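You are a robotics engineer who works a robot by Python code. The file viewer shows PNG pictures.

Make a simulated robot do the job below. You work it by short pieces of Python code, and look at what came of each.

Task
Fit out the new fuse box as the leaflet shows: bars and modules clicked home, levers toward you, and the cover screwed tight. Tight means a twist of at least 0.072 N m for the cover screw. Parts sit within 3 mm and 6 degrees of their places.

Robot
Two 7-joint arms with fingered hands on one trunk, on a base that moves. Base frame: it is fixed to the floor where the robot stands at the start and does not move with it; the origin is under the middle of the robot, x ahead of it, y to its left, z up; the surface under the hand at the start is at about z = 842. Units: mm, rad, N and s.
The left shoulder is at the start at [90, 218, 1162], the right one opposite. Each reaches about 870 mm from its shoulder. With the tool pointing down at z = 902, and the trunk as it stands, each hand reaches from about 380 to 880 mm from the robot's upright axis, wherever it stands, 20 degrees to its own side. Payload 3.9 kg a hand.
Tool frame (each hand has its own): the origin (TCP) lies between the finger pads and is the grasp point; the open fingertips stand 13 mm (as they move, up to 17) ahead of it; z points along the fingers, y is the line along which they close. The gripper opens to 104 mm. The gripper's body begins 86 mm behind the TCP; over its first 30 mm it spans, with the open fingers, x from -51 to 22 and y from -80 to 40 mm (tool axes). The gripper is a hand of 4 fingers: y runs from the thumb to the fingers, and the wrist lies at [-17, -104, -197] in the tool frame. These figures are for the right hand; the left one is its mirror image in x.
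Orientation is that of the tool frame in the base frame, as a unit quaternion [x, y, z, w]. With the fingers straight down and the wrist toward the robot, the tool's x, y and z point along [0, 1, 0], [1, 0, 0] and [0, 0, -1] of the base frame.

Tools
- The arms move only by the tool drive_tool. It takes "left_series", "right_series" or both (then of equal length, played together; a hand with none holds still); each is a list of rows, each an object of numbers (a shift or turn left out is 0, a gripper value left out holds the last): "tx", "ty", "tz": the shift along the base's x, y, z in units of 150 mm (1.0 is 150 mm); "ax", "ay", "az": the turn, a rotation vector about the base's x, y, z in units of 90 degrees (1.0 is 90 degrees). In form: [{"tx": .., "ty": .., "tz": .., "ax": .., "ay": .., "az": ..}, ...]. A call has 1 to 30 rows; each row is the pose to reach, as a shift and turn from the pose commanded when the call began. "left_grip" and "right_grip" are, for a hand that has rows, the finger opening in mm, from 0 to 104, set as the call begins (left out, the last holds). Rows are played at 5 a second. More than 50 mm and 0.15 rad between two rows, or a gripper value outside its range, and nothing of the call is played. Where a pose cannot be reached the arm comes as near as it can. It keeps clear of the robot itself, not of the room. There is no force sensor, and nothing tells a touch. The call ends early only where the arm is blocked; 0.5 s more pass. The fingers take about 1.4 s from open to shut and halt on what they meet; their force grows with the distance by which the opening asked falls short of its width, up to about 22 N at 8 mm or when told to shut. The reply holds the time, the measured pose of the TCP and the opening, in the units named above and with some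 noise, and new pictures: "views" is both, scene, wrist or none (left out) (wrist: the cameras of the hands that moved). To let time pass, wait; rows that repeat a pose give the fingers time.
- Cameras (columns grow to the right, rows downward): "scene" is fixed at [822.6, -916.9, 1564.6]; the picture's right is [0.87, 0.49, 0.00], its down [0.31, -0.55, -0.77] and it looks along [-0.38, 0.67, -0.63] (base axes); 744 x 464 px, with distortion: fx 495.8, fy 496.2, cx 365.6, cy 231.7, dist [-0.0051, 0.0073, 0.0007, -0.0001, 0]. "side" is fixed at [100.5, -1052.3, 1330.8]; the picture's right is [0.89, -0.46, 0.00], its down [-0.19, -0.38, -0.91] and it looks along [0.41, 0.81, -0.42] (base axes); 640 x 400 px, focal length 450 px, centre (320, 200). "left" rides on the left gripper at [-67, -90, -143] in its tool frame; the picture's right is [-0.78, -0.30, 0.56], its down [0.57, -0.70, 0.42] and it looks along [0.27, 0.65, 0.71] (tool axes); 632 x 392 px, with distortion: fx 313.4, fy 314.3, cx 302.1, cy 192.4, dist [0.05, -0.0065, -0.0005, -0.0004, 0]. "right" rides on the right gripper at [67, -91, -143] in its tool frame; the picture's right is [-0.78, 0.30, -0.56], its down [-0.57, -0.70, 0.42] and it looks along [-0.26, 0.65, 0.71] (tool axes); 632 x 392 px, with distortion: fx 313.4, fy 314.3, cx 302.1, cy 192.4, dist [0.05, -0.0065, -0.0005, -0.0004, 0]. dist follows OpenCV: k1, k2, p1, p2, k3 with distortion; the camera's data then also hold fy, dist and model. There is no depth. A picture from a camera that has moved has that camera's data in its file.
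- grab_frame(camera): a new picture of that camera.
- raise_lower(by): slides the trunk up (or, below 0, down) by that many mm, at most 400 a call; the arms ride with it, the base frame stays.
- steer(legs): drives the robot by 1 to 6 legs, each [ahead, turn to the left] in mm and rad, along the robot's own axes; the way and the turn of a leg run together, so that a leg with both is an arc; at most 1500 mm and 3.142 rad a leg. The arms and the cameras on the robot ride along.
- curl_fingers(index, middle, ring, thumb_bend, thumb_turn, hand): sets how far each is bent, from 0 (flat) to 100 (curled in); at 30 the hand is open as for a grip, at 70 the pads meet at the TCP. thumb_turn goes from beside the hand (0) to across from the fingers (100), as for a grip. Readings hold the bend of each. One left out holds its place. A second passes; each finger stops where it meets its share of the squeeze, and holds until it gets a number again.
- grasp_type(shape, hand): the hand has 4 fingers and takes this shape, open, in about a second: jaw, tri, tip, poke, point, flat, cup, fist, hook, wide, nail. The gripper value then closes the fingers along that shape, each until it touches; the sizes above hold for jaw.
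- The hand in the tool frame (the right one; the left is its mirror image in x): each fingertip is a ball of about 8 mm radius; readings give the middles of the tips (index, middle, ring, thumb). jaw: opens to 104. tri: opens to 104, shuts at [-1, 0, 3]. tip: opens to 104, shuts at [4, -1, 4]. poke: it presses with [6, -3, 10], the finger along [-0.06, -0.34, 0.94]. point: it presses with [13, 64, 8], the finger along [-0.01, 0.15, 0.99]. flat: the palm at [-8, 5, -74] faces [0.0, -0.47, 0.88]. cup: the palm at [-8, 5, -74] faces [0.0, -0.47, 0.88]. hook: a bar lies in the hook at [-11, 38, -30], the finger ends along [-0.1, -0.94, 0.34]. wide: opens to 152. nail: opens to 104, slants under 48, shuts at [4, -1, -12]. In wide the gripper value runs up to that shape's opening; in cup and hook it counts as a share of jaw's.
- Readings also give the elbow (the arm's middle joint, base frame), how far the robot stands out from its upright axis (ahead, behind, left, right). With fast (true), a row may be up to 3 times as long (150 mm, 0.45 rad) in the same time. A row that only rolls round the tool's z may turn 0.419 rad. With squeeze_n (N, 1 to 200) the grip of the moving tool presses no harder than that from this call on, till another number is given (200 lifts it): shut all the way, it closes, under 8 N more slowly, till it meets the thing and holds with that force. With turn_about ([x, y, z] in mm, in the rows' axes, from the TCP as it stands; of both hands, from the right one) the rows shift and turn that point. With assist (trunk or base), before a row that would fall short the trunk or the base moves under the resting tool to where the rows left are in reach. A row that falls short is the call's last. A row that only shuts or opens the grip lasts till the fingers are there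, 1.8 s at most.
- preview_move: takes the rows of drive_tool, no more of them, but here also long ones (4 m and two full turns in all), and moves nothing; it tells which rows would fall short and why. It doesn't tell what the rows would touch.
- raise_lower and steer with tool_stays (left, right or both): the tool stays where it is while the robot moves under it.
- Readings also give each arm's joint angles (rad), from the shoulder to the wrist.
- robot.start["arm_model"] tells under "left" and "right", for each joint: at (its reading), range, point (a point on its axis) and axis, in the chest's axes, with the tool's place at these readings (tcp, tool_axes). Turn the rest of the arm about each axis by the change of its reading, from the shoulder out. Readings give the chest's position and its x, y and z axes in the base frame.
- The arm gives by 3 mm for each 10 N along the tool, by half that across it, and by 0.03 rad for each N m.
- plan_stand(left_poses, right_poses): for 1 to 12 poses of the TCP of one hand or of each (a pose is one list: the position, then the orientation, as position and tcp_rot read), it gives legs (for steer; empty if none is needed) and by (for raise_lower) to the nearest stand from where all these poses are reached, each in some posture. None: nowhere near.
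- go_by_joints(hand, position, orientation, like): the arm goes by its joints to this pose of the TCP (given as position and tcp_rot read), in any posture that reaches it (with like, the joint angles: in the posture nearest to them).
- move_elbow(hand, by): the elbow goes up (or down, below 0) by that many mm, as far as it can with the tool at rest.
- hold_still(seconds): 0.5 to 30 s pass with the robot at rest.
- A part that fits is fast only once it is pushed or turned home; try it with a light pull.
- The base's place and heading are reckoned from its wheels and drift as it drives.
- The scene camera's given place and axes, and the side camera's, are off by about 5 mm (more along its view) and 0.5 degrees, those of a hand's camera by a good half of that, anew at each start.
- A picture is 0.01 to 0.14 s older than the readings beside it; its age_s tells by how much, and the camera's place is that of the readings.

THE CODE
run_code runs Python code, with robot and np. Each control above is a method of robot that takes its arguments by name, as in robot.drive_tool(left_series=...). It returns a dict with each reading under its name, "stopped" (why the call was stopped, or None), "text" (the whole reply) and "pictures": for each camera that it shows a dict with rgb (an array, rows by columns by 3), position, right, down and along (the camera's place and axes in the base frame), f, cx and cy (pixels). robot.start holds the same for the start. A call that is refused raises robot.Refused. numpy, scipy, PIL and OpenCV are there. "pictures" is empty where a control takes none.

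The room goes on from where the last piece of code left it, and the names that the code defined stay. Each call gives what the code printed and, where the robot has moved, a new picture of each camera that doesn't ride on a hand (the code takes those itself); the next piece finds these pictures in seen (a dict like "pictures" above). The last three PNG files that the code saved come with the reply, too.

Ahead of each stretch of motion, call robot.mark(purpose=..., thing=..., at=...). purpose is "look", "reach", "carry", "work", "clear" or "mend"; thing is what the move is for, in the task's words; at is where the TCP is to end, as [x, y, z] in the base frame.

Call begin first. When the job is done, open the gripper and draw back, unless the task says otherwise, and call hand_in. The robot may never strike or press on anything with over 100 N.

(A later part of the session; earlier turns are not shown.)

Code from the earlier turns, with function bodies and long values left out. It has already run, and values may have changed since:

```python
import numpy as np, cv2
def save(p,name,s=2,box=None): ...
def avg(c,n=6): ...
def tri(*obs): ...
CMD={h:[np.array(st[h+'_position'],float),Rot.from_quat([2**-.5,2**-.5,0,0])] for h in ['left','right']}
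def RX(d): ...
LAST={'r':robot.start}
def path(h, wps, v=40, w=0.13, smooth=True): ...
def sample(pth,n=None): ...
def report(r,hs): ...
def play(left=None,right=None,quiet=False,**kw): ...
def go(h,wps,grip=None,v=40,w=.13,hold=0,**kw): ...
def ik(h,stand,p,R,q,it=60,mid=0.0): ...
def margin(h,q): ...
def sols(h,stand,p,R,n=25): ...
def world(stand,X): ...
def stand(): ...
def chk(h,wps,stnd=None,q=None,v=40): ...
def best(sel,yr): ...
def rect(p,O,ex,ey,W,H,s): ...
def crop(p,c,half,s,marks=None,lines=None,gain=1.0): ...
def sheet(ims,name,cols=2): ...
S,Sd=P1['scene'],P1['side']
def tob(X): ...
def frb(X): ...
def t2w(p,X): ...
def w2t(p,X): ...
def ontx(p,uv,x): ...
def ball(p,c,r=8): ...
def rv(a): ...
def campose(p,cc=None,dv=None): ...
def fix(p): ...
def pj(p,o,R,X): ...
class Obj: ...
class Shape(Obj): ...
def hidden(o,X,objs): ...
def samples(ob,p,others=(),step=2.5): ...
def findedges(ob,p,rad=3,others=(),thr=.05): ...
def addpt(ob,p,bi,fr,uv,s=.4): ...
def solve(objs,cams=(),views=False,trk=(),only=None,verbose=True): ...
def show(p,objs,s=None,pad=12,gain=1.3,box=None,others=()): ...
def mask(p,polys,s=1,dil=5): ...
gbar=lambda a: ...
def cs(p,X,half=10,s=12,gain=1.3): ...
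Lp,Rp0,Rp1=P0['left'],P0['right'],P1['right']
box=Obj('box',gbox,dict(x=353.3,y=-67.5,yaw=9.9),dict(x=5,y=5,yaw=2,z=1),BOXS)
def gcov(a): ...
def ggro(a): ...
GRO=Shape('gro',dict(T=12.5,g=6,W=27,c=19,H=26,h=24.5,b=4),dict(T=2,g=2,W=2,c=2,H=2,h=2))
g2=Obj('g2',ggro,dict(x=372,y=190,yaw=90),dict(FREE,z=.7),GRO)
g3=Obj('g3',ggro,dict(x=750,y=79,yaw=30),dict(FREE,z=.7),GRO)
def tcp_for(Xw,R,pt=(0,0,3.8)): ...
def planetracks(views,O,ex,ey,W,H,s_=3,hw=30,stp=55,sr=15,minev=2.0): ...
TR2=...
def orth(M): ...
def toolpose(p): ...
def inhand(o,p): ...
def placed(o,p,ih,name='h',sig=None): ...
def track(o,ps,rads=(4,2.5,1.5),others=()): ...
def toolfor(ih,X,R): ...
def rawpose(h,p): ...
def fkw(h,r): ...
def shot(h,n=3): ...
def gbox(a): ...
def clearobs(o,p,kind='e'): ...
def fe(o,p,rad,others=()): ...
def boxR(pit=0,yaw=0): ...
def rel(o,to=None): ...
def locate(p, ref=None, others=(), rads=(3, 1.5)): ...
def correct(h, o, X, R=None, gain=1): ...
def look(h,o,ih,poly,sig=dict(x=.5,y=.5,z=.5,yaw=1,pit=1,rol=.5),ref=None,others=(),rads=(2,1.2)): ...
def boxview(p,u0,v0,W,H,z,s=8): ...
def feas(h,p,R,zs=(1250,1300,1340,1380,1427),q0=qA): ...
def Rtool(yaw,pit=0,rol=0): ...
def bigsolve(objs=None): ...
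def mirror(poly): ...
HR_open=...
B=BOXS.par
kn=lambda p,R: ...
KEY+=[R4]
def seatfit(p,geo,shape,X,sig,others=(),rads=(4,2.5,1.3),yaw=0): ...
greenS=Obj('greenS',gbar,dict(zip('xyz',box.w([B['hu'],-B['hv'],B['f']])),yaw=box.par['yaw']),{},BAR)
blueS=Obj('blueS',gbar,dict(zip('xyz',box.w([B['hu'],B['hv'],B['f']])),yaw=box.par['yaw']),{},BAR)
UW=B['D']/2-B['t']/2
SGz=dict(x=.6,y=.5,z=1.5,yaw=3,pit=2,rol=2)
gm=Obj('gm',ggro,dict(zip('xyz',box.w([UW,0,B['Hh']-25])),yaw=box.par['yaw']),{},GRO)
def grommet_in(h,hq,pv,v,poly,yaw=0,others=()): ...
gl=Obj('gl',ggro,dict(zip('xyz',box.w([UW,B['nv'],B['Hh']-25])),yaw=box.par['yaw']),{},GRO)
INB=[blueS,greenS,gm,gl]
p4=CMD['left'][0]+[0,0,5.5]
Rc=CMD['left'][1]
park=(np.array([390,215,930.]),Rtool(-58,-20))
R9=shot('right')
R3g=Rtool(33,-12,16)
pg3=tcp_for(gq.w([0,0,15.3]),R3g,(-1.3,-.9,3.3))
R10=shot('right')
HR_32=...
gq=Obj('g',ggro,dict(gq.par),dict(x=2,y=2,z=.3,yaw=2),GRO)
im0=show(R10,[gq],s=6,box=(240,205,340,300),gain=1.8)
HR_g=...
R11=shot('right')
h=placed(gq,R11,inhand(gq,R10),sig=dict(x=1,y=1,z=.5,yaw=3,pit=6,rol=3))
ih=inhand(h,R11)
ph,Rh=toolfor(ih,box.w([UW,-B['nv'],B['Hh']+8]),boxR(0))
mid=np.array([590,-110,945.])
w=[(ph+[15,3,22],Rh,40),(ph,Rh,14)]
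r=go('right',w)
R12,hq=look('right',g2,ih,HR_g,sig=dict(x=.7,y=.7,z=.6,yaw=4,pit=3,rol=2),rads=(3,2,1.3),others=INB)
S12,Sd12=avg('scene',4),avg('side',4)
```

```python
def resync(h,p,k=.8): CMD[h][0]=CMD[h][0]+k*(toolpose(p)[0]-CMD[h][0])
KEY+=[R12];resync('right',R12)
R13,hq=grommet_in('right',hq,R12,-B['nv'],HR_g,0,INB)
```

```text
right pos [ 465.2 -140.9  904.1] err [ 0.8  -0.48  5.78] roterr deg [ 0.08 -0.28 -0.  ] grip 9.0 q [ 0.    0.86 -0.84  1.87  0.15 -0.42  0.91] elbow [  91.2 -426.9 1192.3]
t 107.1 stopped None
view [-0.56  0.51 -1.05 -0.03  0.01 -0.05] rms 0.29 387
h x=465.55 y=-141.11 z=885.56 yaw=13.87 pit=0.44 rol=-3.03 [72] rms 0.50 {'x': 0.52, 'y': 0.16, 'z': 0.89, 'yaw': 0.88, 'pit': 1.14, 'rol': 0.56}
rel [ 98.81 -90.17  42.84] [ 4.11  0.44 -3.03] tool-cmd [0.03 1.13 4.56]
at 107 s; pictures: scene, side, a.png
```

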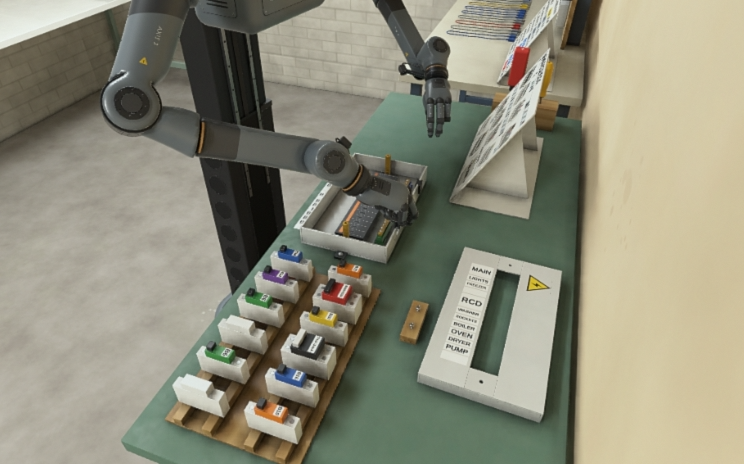

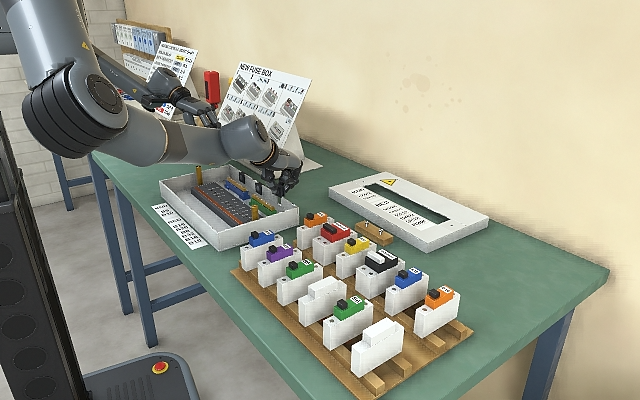

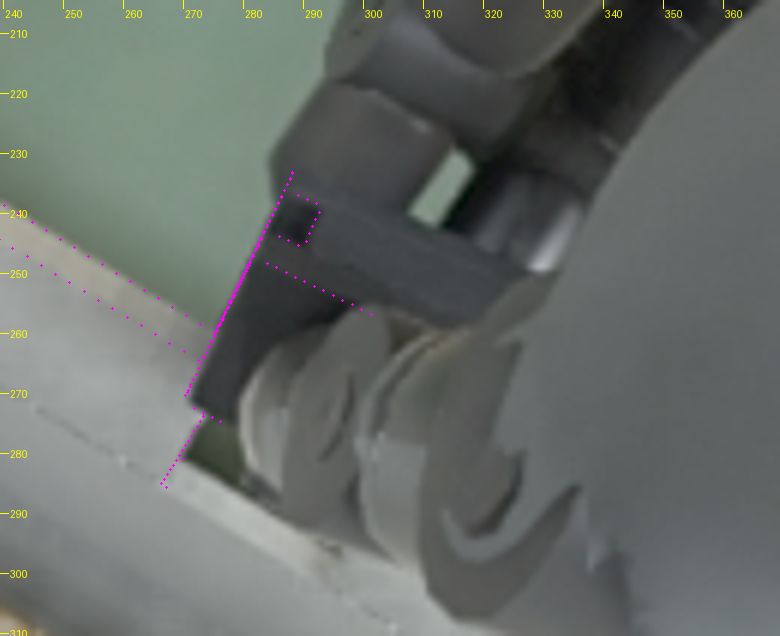

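```python
ih=inhand(hq,R13)
p2,Rq=toolfor(ih,box.w([UW-.2,-B['nv'],B['Hh']+2.5]),boxR(0,1))
robot.mark(purpose='mend',thing='grommet',at=p2.tolist())
r=go('right',[(toolpose(R13)[0]+[0,0,1.5],None,4),(p2,Rq,2,.03)]);print(r['right_fingertips'])
HR_g=[(1264,420),(1020,295),(820,228),(660,320),(605,385),(576,445),(590,462),(625,478),(650,485),(660,505),(635,524),(600,512),(562,540),(558,582),(620,615),(735,660),(900,570),(1030,784),(1264,784)]
R14=shot('right',6);mask(R14,[HR_g],2,1);locate(R14,others=[placed(g2,R14,ih),*INB])
hq=placed(g2,R14,ih,sig=dict(x=.7,y=.7,z=.6,yaw=4,pit=3,rol=3));track(hq,[R14],(3,2,1.2),[box]);print(rel(hq))
sheet([show(R14,[box,hq],s=12,box=(255,220,340,300),gain=2,others=INB),crop(R14,(298,260),(42,40),12,gain=2.2)],'a.png',1)
```

```text
right pos [ 464.  -139.9  908. ] err [0.63 0.23 1.87] roterr deg [-0.18  0.14 -0.08] grip 8.4 q [-0.05  0.84 -0.79  1.88  0.14 -0.41  0.95] elbow [  77.4 -424.7 1184.7]
t 108.4 stopped None
[[8.1, 12.0, 3.1], [-10.4, 10.8, 3.0], [-30.4, -4.6, -64.1], [0.4, -11.9, 2.5]]
view [-0.38  0.53 -1.39 -0.06 -0.04  0.01] rms 0.32 380
h x=463.79 y=-139.90 z=888.88 yaw=10.36 pit=-1.69 rol=0.05 [83] rms 0.41 {'x': 0.44, 'y': 0.17, 'z': 0.51, 'yaw': 0.78, 'pit': 0.89, 'rol': 0.6}
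(array([ 97.28, -88.67,  46.15]), array([ 0.61, -1.69,  0.05]))
at 108 s; pictures: scene, side, a.png
```

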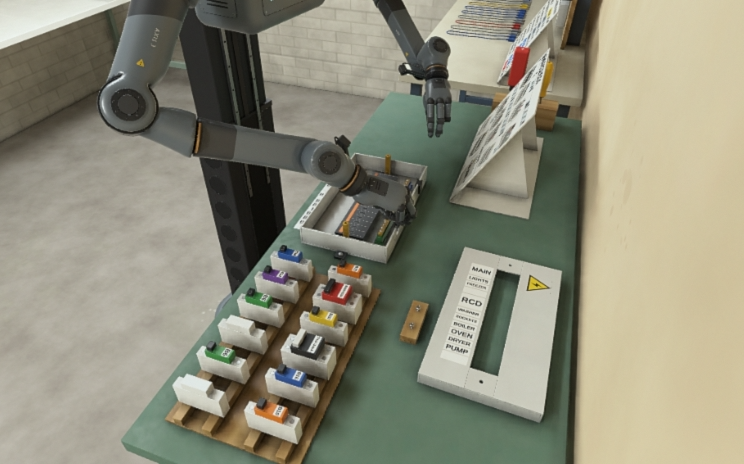

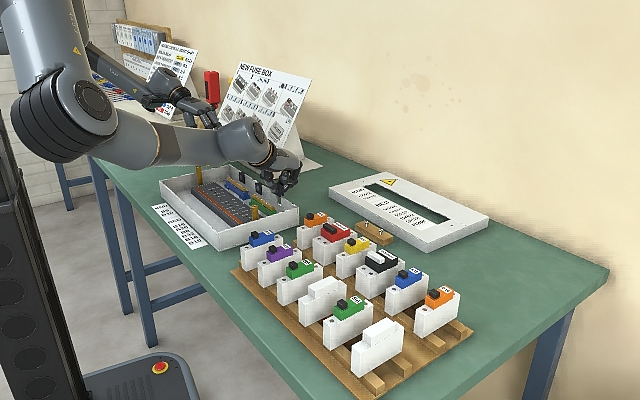

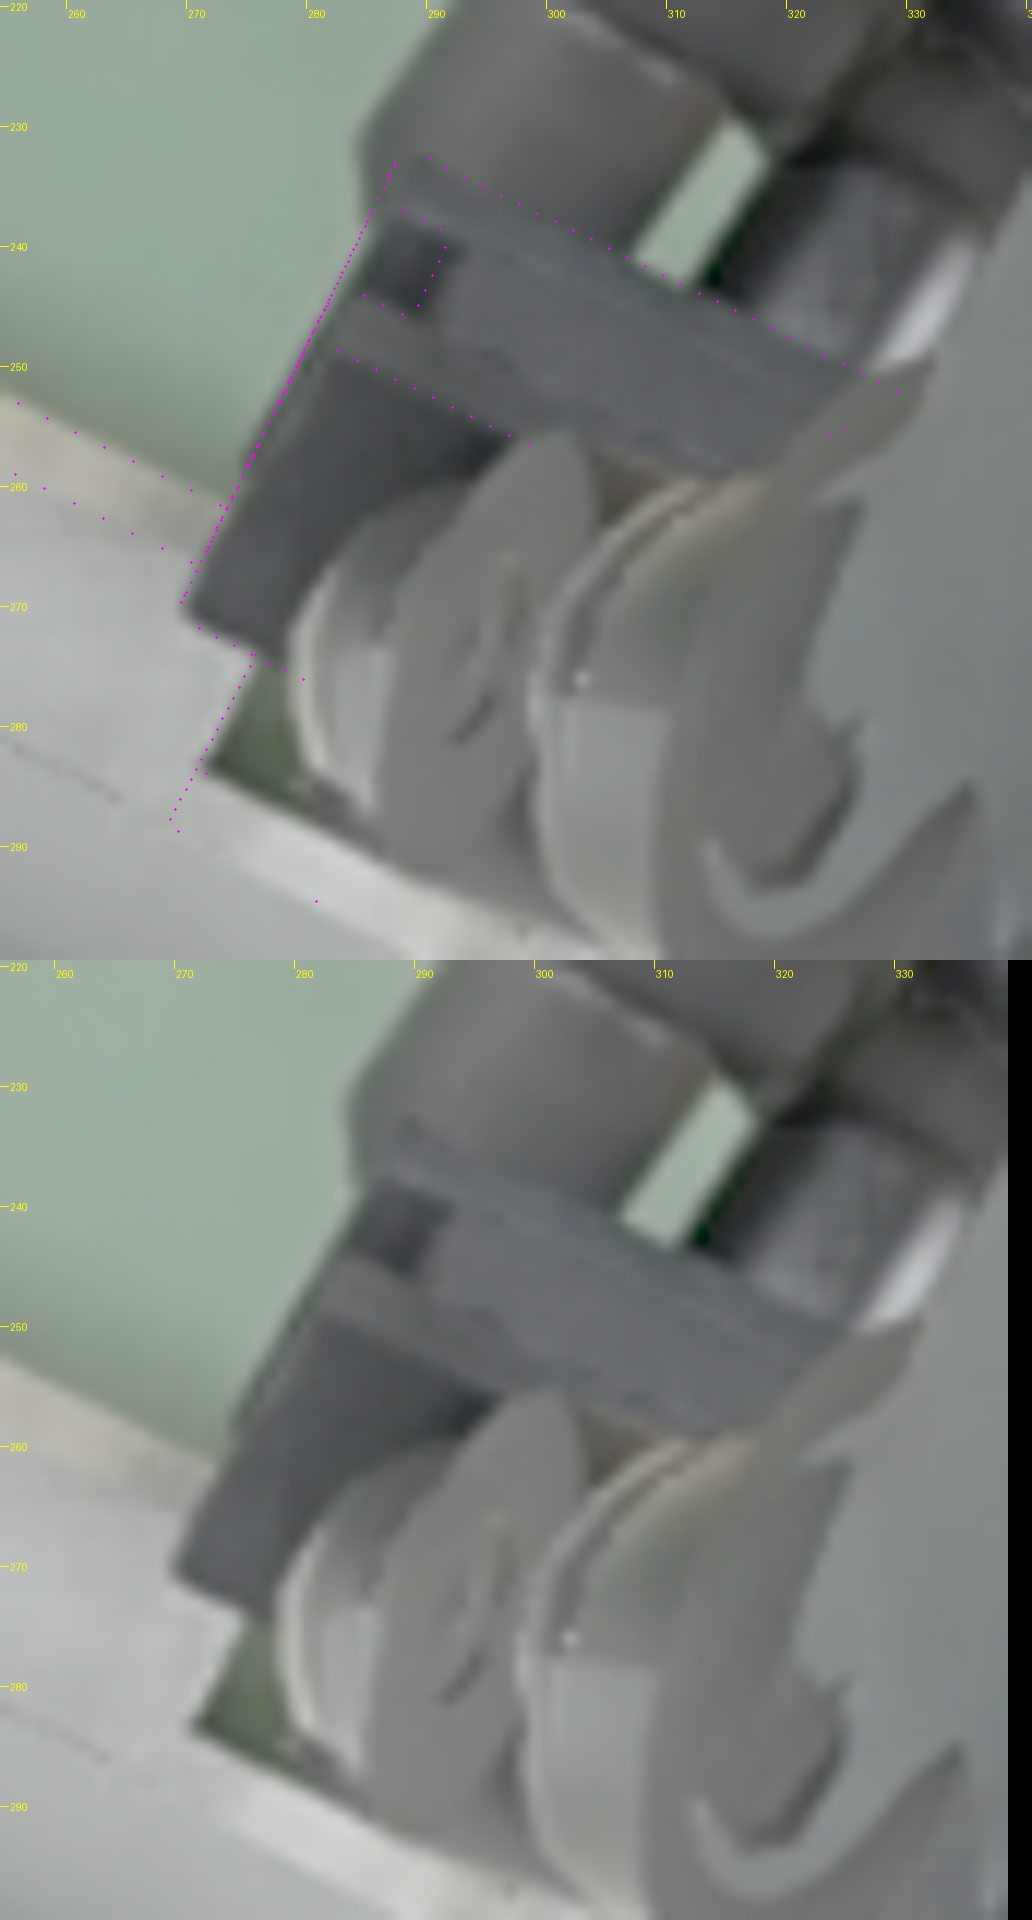

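```python
resync('right',R14);ih=inhand(hq,R14)
p3,_=correct('right',hq,box.w([UW-.2,-B['nv']-.1,B['Hh']-5.5]))
robot.mark(purpose='carry',thing='grommet',at=p3.tolist())
r=go('right',[(p3+[0,0,7],None,2),(p3,None,1.8)])
R15,hq=look('right',g2,ih,HR_g,sig=SGz,rads=(3,2,1.3),others=INB)
sheet([show(R15,[box,hq],s=8,box=(255,220,340,300),gain=2,others=INB)],'a.png',1)
```

```text
right pos [ 463.7 -141.   899.5] err [ 0.22 -0.07  1.46] roterr deg [-0.26  0.02  0.06] grip 8.3 q [-0.05  0.83 -0.8   1.85  0.13 -0.4   0.94] elbow [  72.2 -421.6 1185.9]
t 109.7 stopped None
view [ 0.06  0.73 -0.9  -0.04 -0.05 -0.  ] rms 0.30 396
h x=464.68 y=-141.06 z=881.46 yaw=9.90 pit=-2.47 rol=0.54 [76] rms 0.36 {'x': 0.52, 'y': 0.17, 'z': 0.76, 'yaw': 0.81, 'pit': 0.99, 'rol': 0.57}
rel [ 97.96 -89.97  38.74] [ 0.15 -2.47  0.54] tool-cmd [0.16 0.21 0.68]
at 110 s; pictures: scene, side, a.png
```

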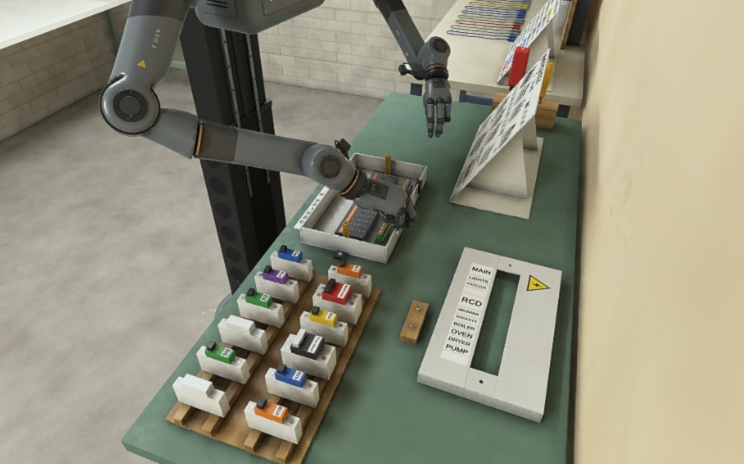

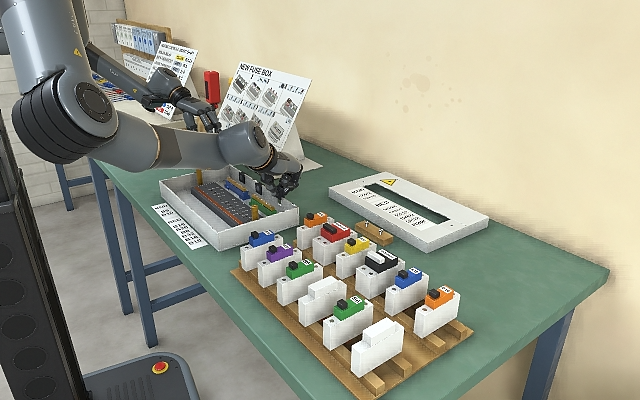

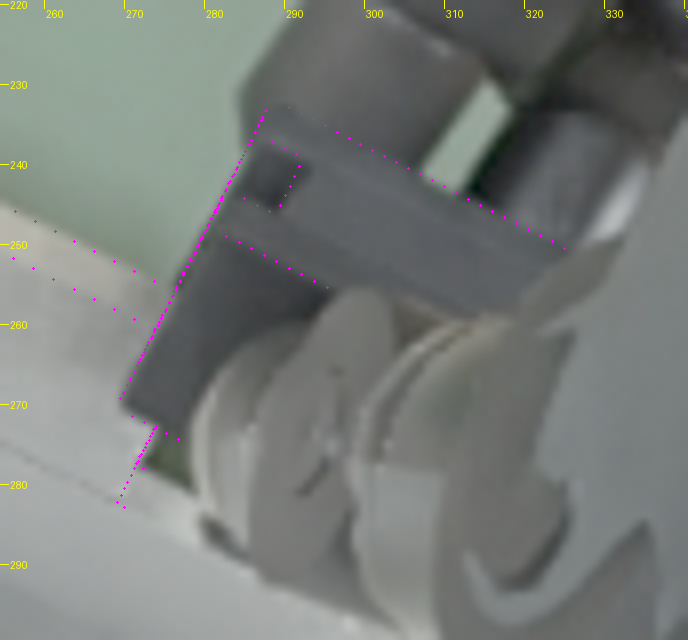

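```python
ih=inhand(hq,R15)
p4,Rq=correct('right',hq,box.w([UW,-B['nv'],B['Hh']-25]),boxR(-.5))
robot.mark(purpose='work',thing='grommet',at=(p4-[0,0,6]).tolist())
r=go('right',[(p4+[0,0,12],Rq,3),(p4+[0,0,3],None,4.5),(p4-[0,0,6],None,3)]);print(r['right_fingertips'])
R16,hq=look('right',g2,ih,HR_g,sig=SGz,rads=(4,2,1.3),others=INB)
sheet([show(R16,[box,hq],s=8,box=(255,220,340,300),gain=2,others=INB)],'a.png',1)
```

```text
right pos [ 464.8 -141.   878.5] err [ 0.91 -0.32  6.66] roterr deg [-0.14 -0.5   0.16] grip 8.5 q [-0.02  0.79 -0.82  1.77  0.15 -0.39  0.93] elbow [  84.3 -415.3 1177.2]
t 111.6 stopped None
[[8.1, 12.0, 3.1], [-10.3, 9.6, 2.2], [-30.4, -4.6, -64.1], [0.4, -11.9, 2.5]]
view [-0.23 -0.42  0.48  0.02  0.03  0.  ] rms 0.27 337
h x=465.62 y=-142.90 z=860.36 yaw=10.27 pit=-0.97 rol=-0.15 [52] rms 0.18 {'x': 0.51, 'y': 0.21, 'z': 0.82, 'yaw': 1.23, 'pit': 0.92, 'rol': 0.55}
rel [ 98.57 -91.94  17.64] [ 0.51 -0.97 -0.15] tool-cmd [ 0.93 -1.37  5.41]
at 112 s; pictures: scene, side, a.png
```

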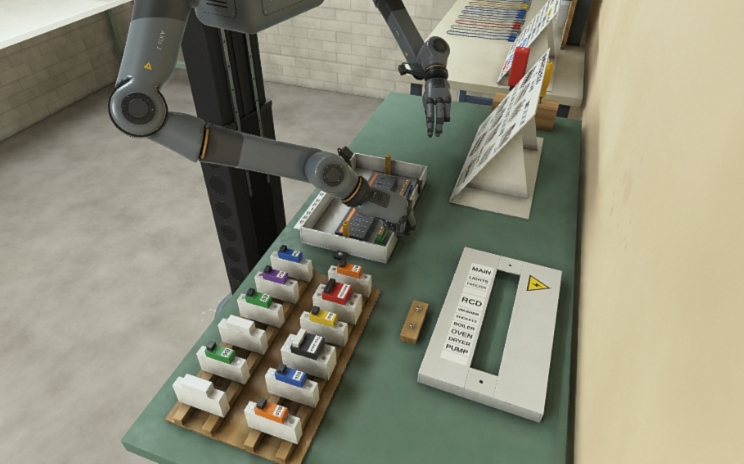

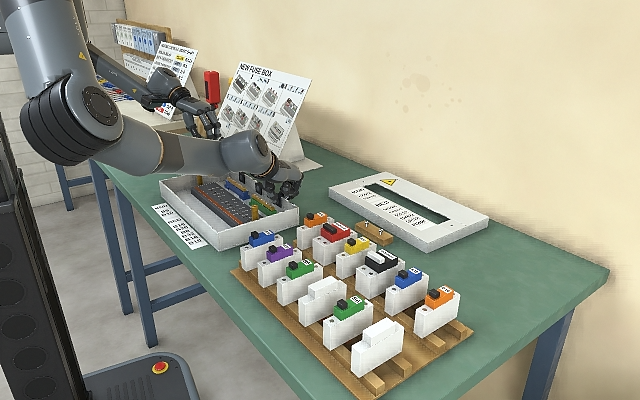

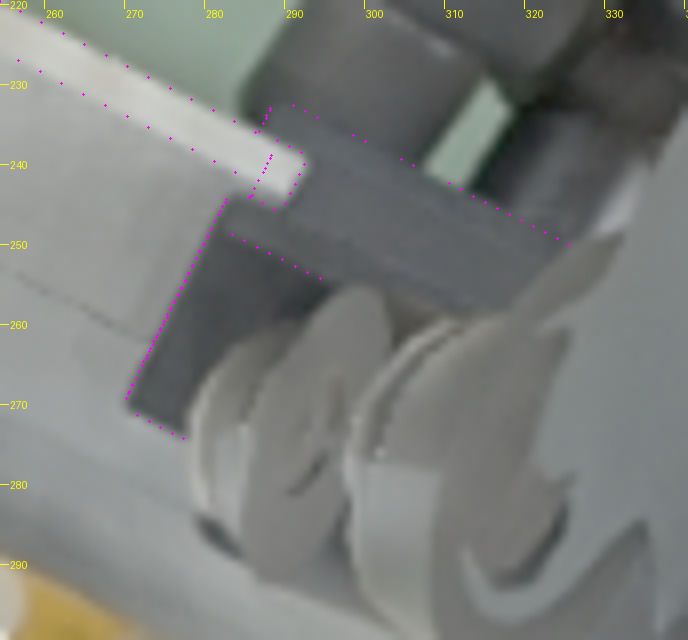

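```python
gr=Obj('gr',ggro,dict(zip('xyz',box.w([UW,-B['nv'],B['Hh']-25])),yaw=box.par['yaw']),{},GRO);INB=[blueS,greenS,gm,gl,gr]
sheet([crop(S,(280,345),(115,110),6),],'a.png');sheet([crop(Sd,(350,300),(125,95),6)],'b.png');sheet([crop(Rp0,(210,290),(120,100),6)],'c.png')
```

```text
at 112 s; pictures: a.png, b.png, c.png
```

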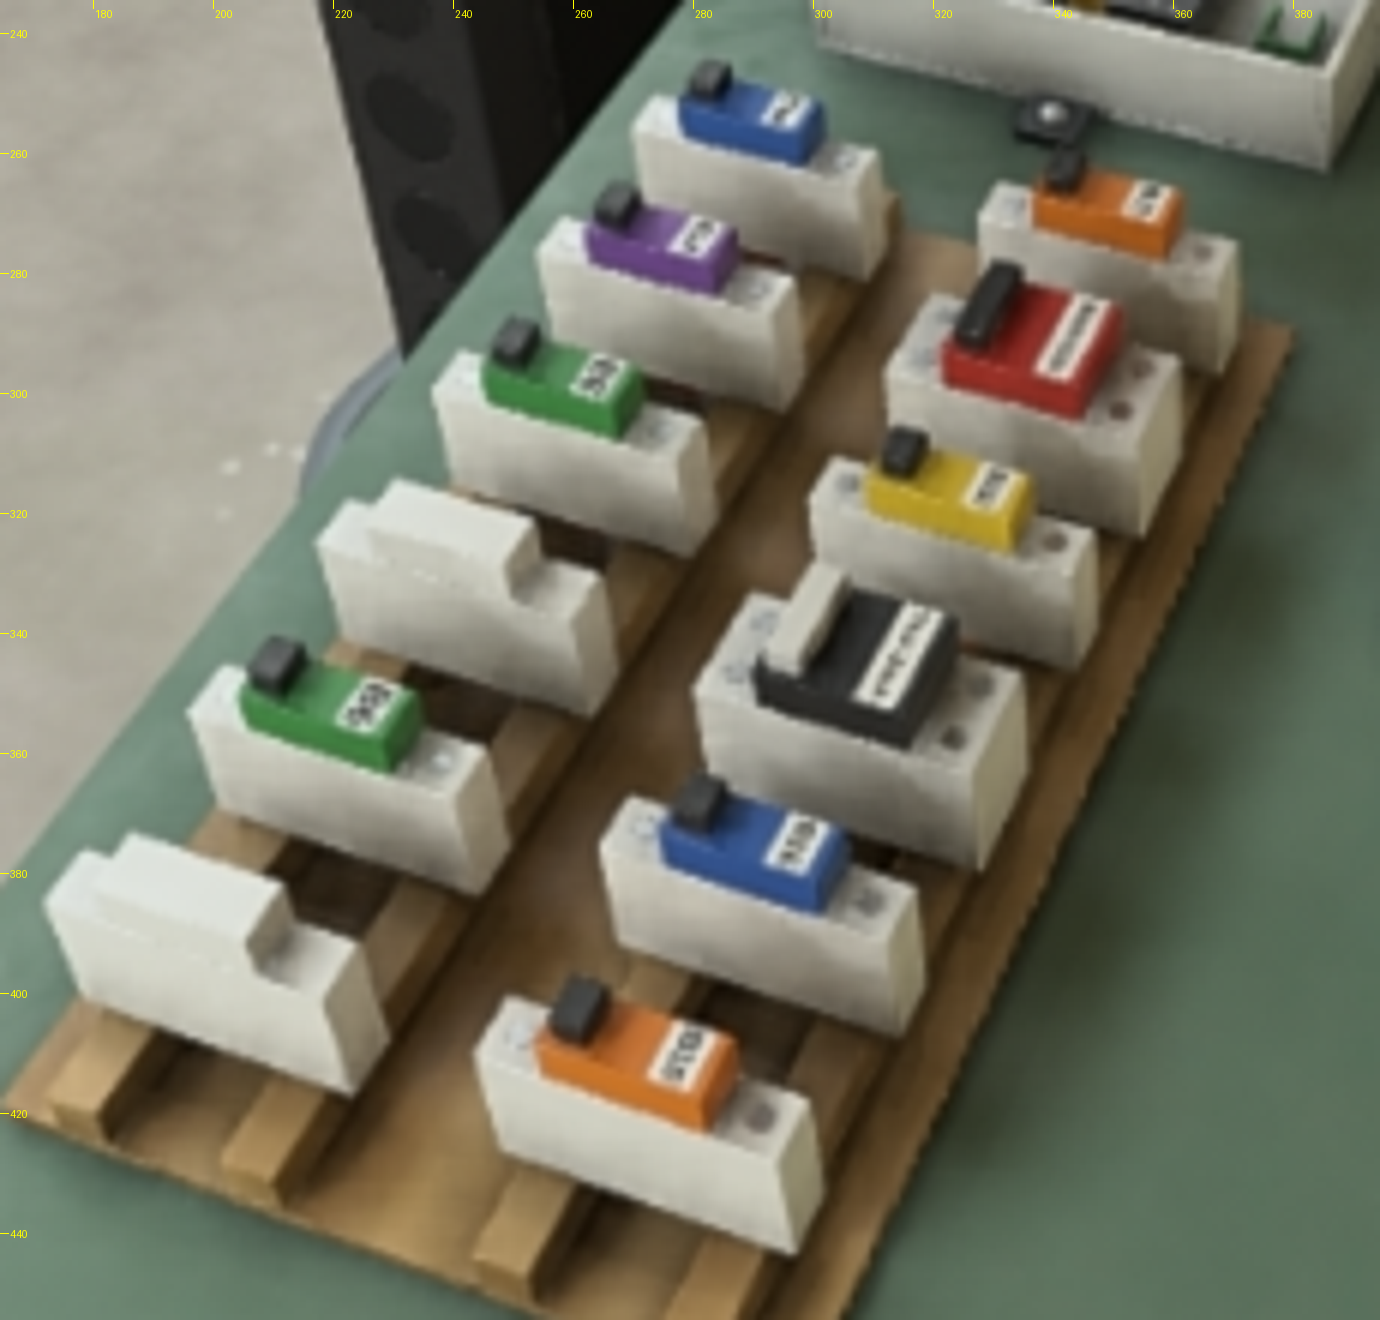

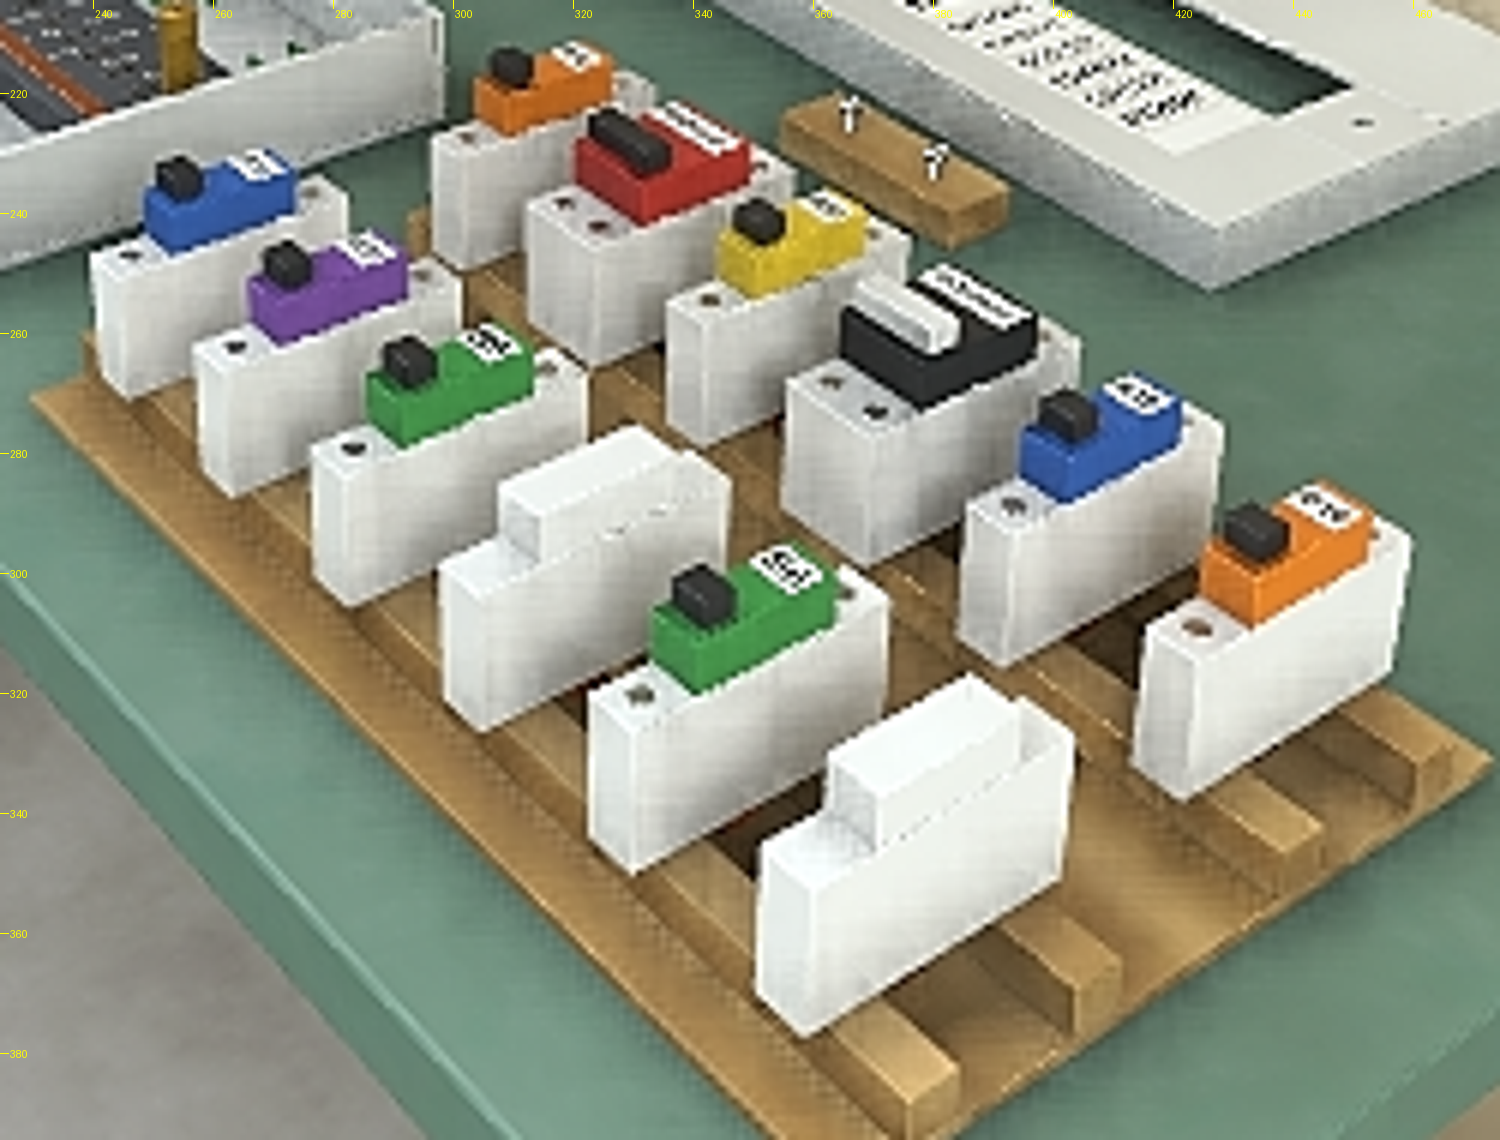

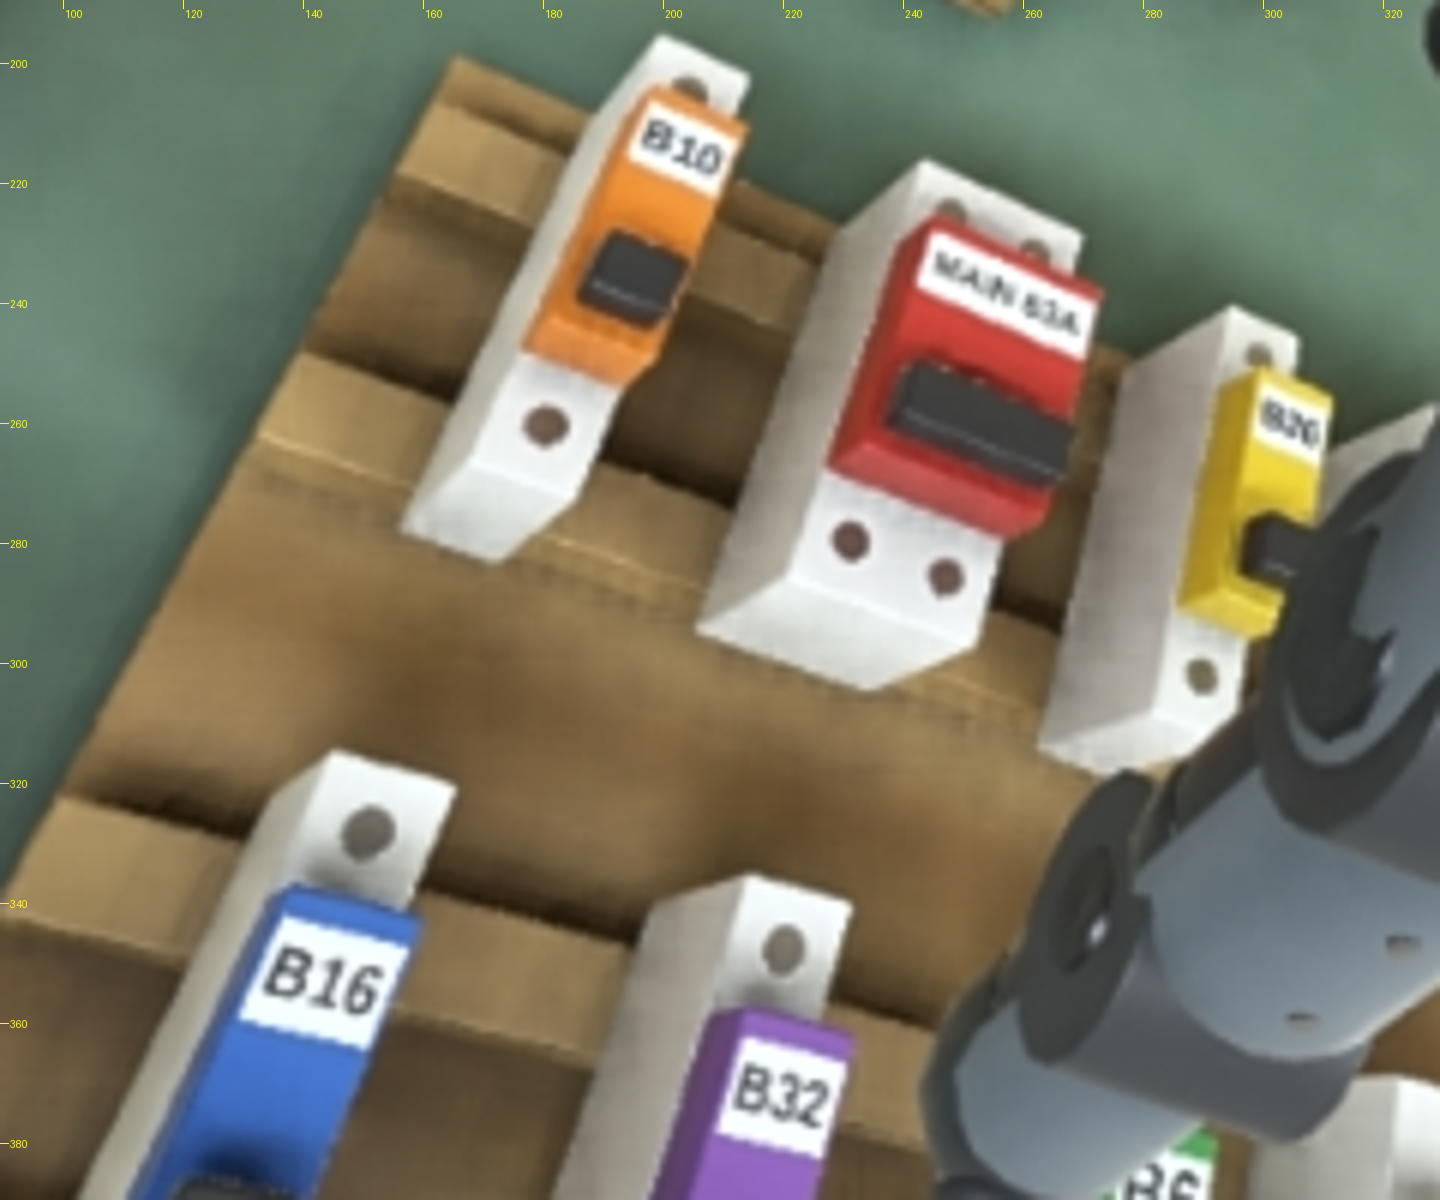

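```python
fS,fD,fR=fix(S),fix(Sd),fix(Rp0)
sA=lambda x,y:(165+x/6-.5,235+y/6-.5); sB=lambda x,y:(225+x/6-.5,205+y/6-.5); sC=lambda x,y:(90+x/6-.5,190+y/6-.5)
pts={'O2 top FR':[(fS,sA(474,1052)),(fD,sB(1195,652))],'O2 top RR':[(fS,sA(785,1150)),(fD,sB(1412,540))],'O2 bot FR':[(fS,sA(498,1150)),(fD,sB(1182,803))],'O2 bot RR':[(fS,sA(795,1255)),(fD,sB(1392,672))],'O2 top FL':[(fS,sA(508,995)),(fD,sB(1145,622))],
'O2 nose FR':[(fS,sA(535,1045)),(fD,sB(1256,578))],'O2 nose RR':[(fS,sA(706,1100)),(fD,sB(1372,518))],'O2 lever':[(fS,sA(580,995)),(fD,sB(1255,520))],
'W2 top FR':[(fS,sA(44,903)),(fD,sB(806,880))],'W2 top RR':[(fS,sA(322,995)),(fD,sB(1075,737))],
'B1 top FR':[(fS,sA(631,125)),(fD,sB(125,275))],'B1 top RR':[(fS,sA(860,182)),(fD,sB(348,198)),(fR,sC(457,787))],
'O1 top FL':[(fS,sA(998,182)),(fD,sB(431,133)),(fR,sC(468,462))],'O1 top RL':[(fS,sA(1240,240)),(fR,sC(662,33))],'M top FL':[(fS,sA(930,293)),(fD,sB(527,203)),(fR,sC(793,567))],'M top FR':[(fS,sA(886,367)),(fD,sB(592,248)),(fR,sC(977,645))]}
for k,v in pts.items(): print(k,*tri(*v))
```

```text
O2 top FR [ 475.18 -659.05  908.44] [0.8, 0.8]
O2 top RR [ 555.44 -644.21  906.17] [1.7, 1.7]
O2 bot FR [ 475.11 -660.38  863.66] [0.0, 0.0]
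O2 bot RR [ 555.76 -646.17  863.55] [0.3, 0.3]
O2 top FL [ 472.26 -643.26  907.67] [0.3, 0.3]
O2 nose FR [ 493.9  -656.23  922.14] [0.4, 0.4]
O2 nose RR [ 537.34 -647.92  920.56] [0.5, 0.5]
O2 lever [ 500.08 -645.69  931.26] [0.8, 0.8]
W2 top FR [ 353.27 -679.88  907.33] [1.2, 1.2]
W2 top RR [ 432.8  -666.59  906.73] [0.8, 0.8]
B1 top FR [ 302.76 -377.19  908.45] [0.4, 0.4]
B1 top RR [ 381.27 -361.56  906.46] [1.1, 0.6, 0.8]
O1 top FL [ 420.16 -338.38  907.41] [0.5, 0.7, 0.6]
O1 top RL [ 500.54 -323.94  907.32] [0.3, 0.3]
M top FL [ 429.62 -390.78  906.95] [0.8, 0.5, 1.2]
M top FR [ 434.8  -424.46  907.35] [0.6, 0.6, 0.4]
at 112 s; pictures: none, as the robot has not moved
```

```python
MOD=Shape('mod',dict(L=81.5,W=17.4,H=44,nl=44,nd=.3,NH=58,l0=-19,l1=-7,lm=2.5,LH=67,a0=8,a1=20,am=1.3),dict(L=1.5,W=.5,H=1.5,nl=1.5,nd=.3,NH=1.5,l0=2,l1=2,lm=1,LH=2,a0=2,a1=2,am=.7))
def gmod(n,blank=False):
    def g(a):
        w=(a['W']+(n-1)*18.23)/2
        Bx=[(-a['L']/2,a['L']/2,-w,w,0,a['H']),(-a['nl']/2,a['nl']/2,-w+a['nd']*.05,w-a['nd']*.05,a['H']-1,a['NH'])]
        if not blank: Bx+=[(a['l0'],a['l1'],-w+a['lm'],w-a['lm'],a['NH']-1,a['LH']),(a['a0'],a['a1'],-w+a['am'],w-a['am'],a['NH']+.02,a['NH']+.02)]
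        return Bx
    return g
G1,G2,GB=gmod(1),gmod(2),gmod(1,True)
M={}
for k,(n,g) in enumerate([('B1',G1),('P',G1),('Ga',G1),('W1',GB),('Gb',G1),('W2',GB)]):
    c=np.array([340.5,-360.8])+k/5*np.array([51,-303.8]);M[n]=Obj(n,g,dict(x=c[0],y=c[1],z=863.5,yaw=9.8),dict(x=3,y=3,z=.4,yaw=3),MOD)
for k,(n,g) in enumerate([('O1',G1),('MAIN',G2),('Y',G1),('RCD',G2),('B2',G1),('O2',G1)]):
    c=np.array([461.9,-339.8])+k/5*np.array([51.9,-303.2]);M[n]=Obj(n,g,dict(x=c[0],y=c[1],z=863.5,yaw=9.8),dict(x=3,y=3,z=.4,yaw=3),MOD)
MV=[Rp0,Rp1,S,Sd]
for rad in(3,2,1.3):
    for o in M.values():
        for p in MV: fe(o,p,rad if p['hand']=='right' else min(rad,1.5),[q for q in M.values() if q is not o])
    keep=[p.get('dv') for p in (Rp0,Rp1)]
    if rad==3:
        for o in M.values(): solve([o],verbose=False)
    else: solve(list(M.values()),views=True,trk=TR2)
for o in M.values(): print(o)
print(MOD,Rp0['dv'],Rp1['dv'],keep)
sheet([show(Rp0,list(M.values()),s=4,box=(90,180,440,392))],'a.png');sheet([show(S,list(M.values()),s=4)],'b.png')
```

```text
rms 0.27 4079
rms 0.24 4060
B1 x=339.59 y=-360.49 z=863.42 yaw=9.60
P x=350.05 y=-421.63 z=863.43 yaw=9.84
Ga x=360.62 y=-482.59 z=863.47 yaw=9.68
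W1 x=371.18 y=-543.64 z=863.44 yaw=9.82
Gb x=381.49 y=-604.45 z=863.42 yaw=9.96
W2 x=391.94 y=-665.58 z=863.40 yaw=9.88
O1 x=461.77 y=-339.39 z=863.54 yaw=9.74
MAIN x=472.30 y=-400.53 z=863.49 yaw=9.78
Y x=482.73 y=-461.51 z=863.39 yaw=9.73
RCD x=493.01 y=-522.69 z=863.53 yaw=9.80
B2 x=503.51 y=-583.60 z=863.50 yaw=9.85
O2 x=513.97 y=-644.57 z=863.50 yaw=9.73
mod L=81.59 W=17.32 H=43.45 nl=43.85 nd=0.38 NH=59.70 l0=-19.01 l1=-8.23 lm=2.72 LH=67.68 a0=7.25 a1=18.83 am=0.52 [ 0.37  0.84  0.15  0.   -0.11  0.06] [-0.11 -0.14 -0.18 -0.04  0.01  0.01] [array([ 0.36,  0.8 ,  0.15,  0.01, -0.11,  0.06]), array([-0.06, -0.1 , -0.13, -0.05,  0.01,  0.02])]
at 112 s; pictures: a.png, b.png
```

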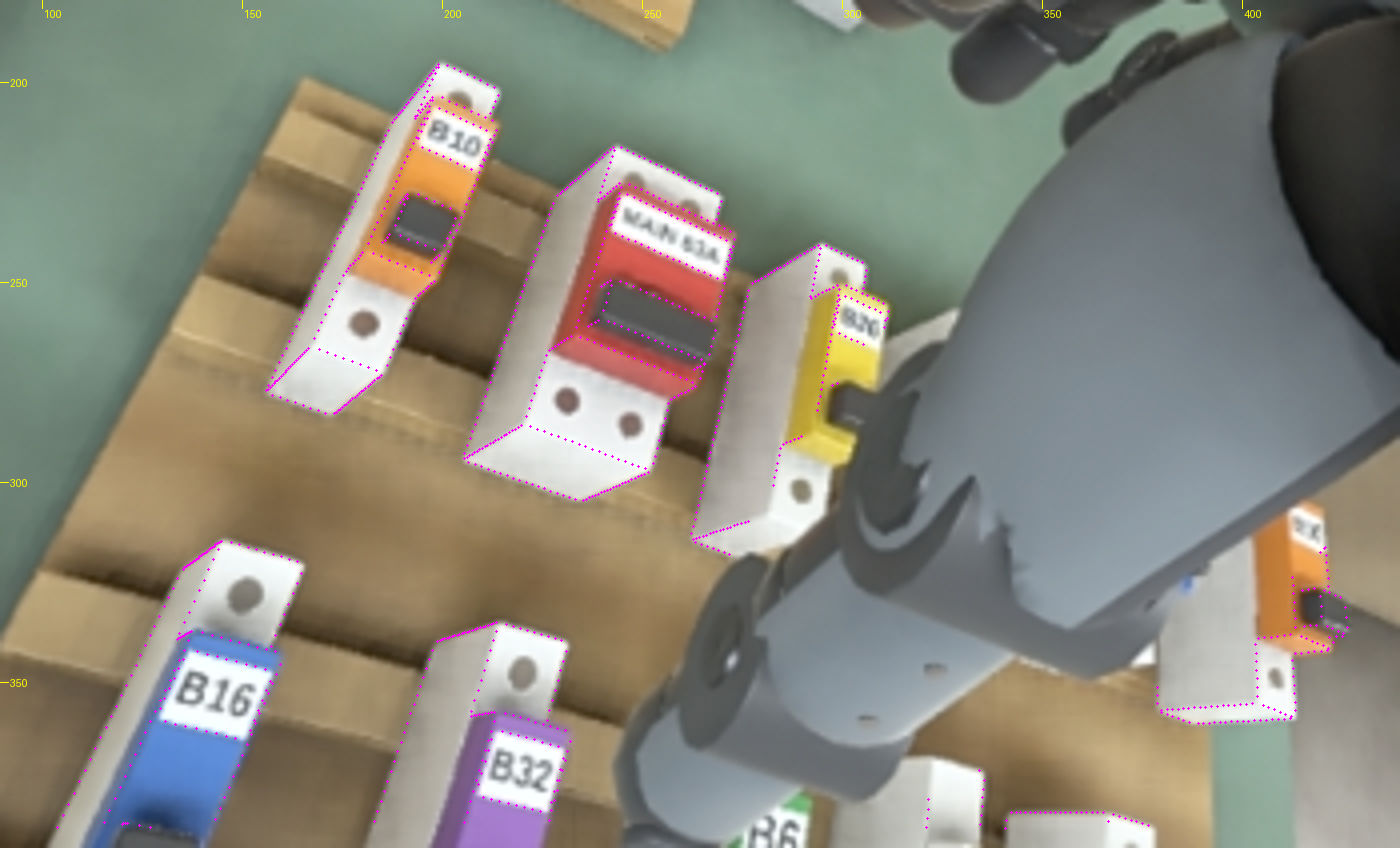

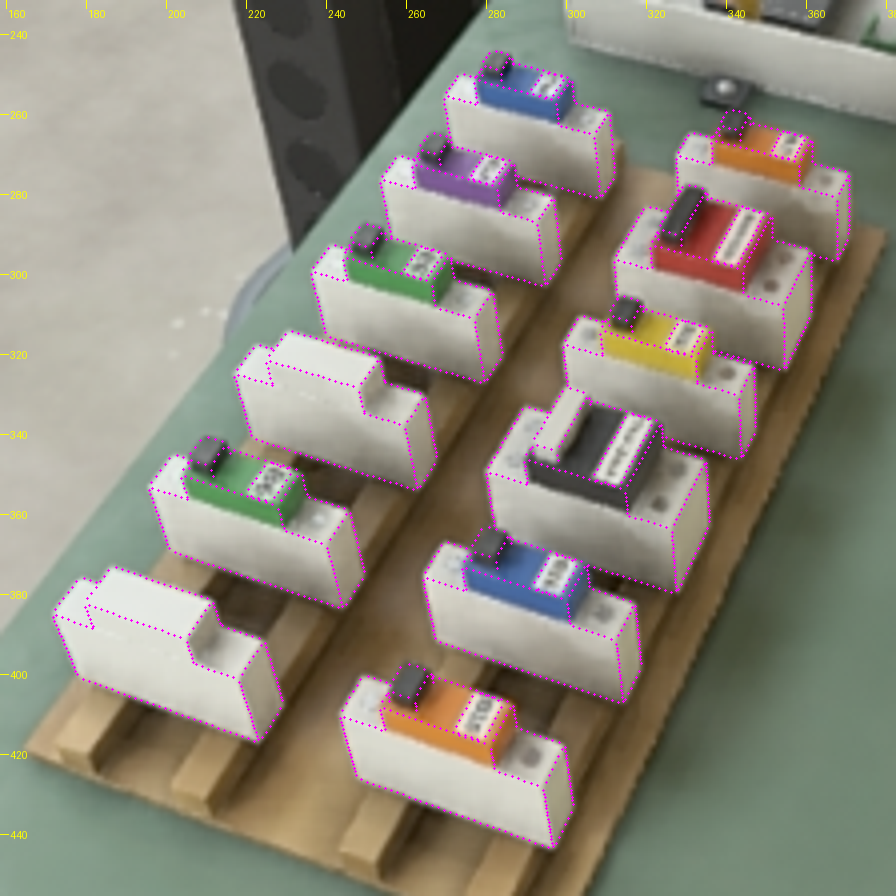

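```python
Rm=Rtool(9.77)
for n in ['B1','W2','O1','O2']: print(n,feas('right',M[n].w([0,0,57]),Rm,(1360,1397,1430)),'|',feas('right',M[n].w([0,0,150]),Rm,(1360,1397,1430)))
for v in(109,0,-118): print(v,feas('right',box.w([0,v,78]),Rm,(1360,1397,1430)),'|',feas('right',box.w([0,v,150]),Rm,(1360,1397,1430)))
p4=CMD['right'][0]+[0,0,6];Rc=CMD['right'][1]
pg=tcp_for(M['MAIN'].w([0,0,53.5]),Rm,(-1,-.8,3.3))
w=[(p4+[0,0,22],None,11),(p4+[0,-10,60],None,22),([468,-270,985],Rtool(10,-3,4),45),(pg+[0,20,55],Rm,40),(pg+[0,0,35],Rm,20)]
chk('right',w)
robot.mark(purpose='clear',thing='grommet',at=(p4+[0,-10,60]).tolist())
r=go('right',[(p4,None,6)],quiet=True)
r=play(right=[(p4,Rc)]*2+sample(path('right',w[:2])),right_grip=30,quiet=True)
robot.mark(purpose='reach',thing='main switch module',at=pg.tolist())
r=go('right',w[2:],grip=66);print(r['right_fingertips'])
R17=shot('right');print(R17['raw']);save(R17,'r.png')
```

```text
B1  0.43  0.52  0.61 |  0.21  0.31  0.40
W2  1.01  0.88  0.72 |  0.71  0.84  0.97
O1  0.51  0.62  0.73 |  0.28  0.36  0.44
O2  0.67  0.42   --  |  1.00  0.87  0.76
109  0.50  0.60  0.70 |  0.34  0.42  0.49
0  0.30  0.41  0.52 |  0.11  0.20  0.29
-118  0.23  0.35  0.47 |   --   0.12  0.22
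right min margin 0.4 q [-0.02  1.46 -0.74  1.9   0.51 -0.36  0.88] elbow [  88. -508. 1342.]
right pos [ 474.6 -401.4  955.9] err [ 1.68 -2.    0.61] roterr deg [0.32 0.03 0.3 ] grip 66.6 q [-0.04  1.44 -0.72  1.9   0.55 -0.37  0.83] elbow [  85.1 -508.2 1339.6]
t 116.9 stopped None
[[10.2, 39.3, 4.7], [-10.9, 40.3, 3.8], [-30.2, -6.7, -54.5], [0.4, -42.9, 3.0]]
[[ 0.84 -1.18  0.49]
 [ 1.68 -2.    0.61]
 [ 1.19 -1.56  1.6 ]
 [ 1.03 -1.73  0.82]]
at 117 s; pictures: scene, side, r.png
```

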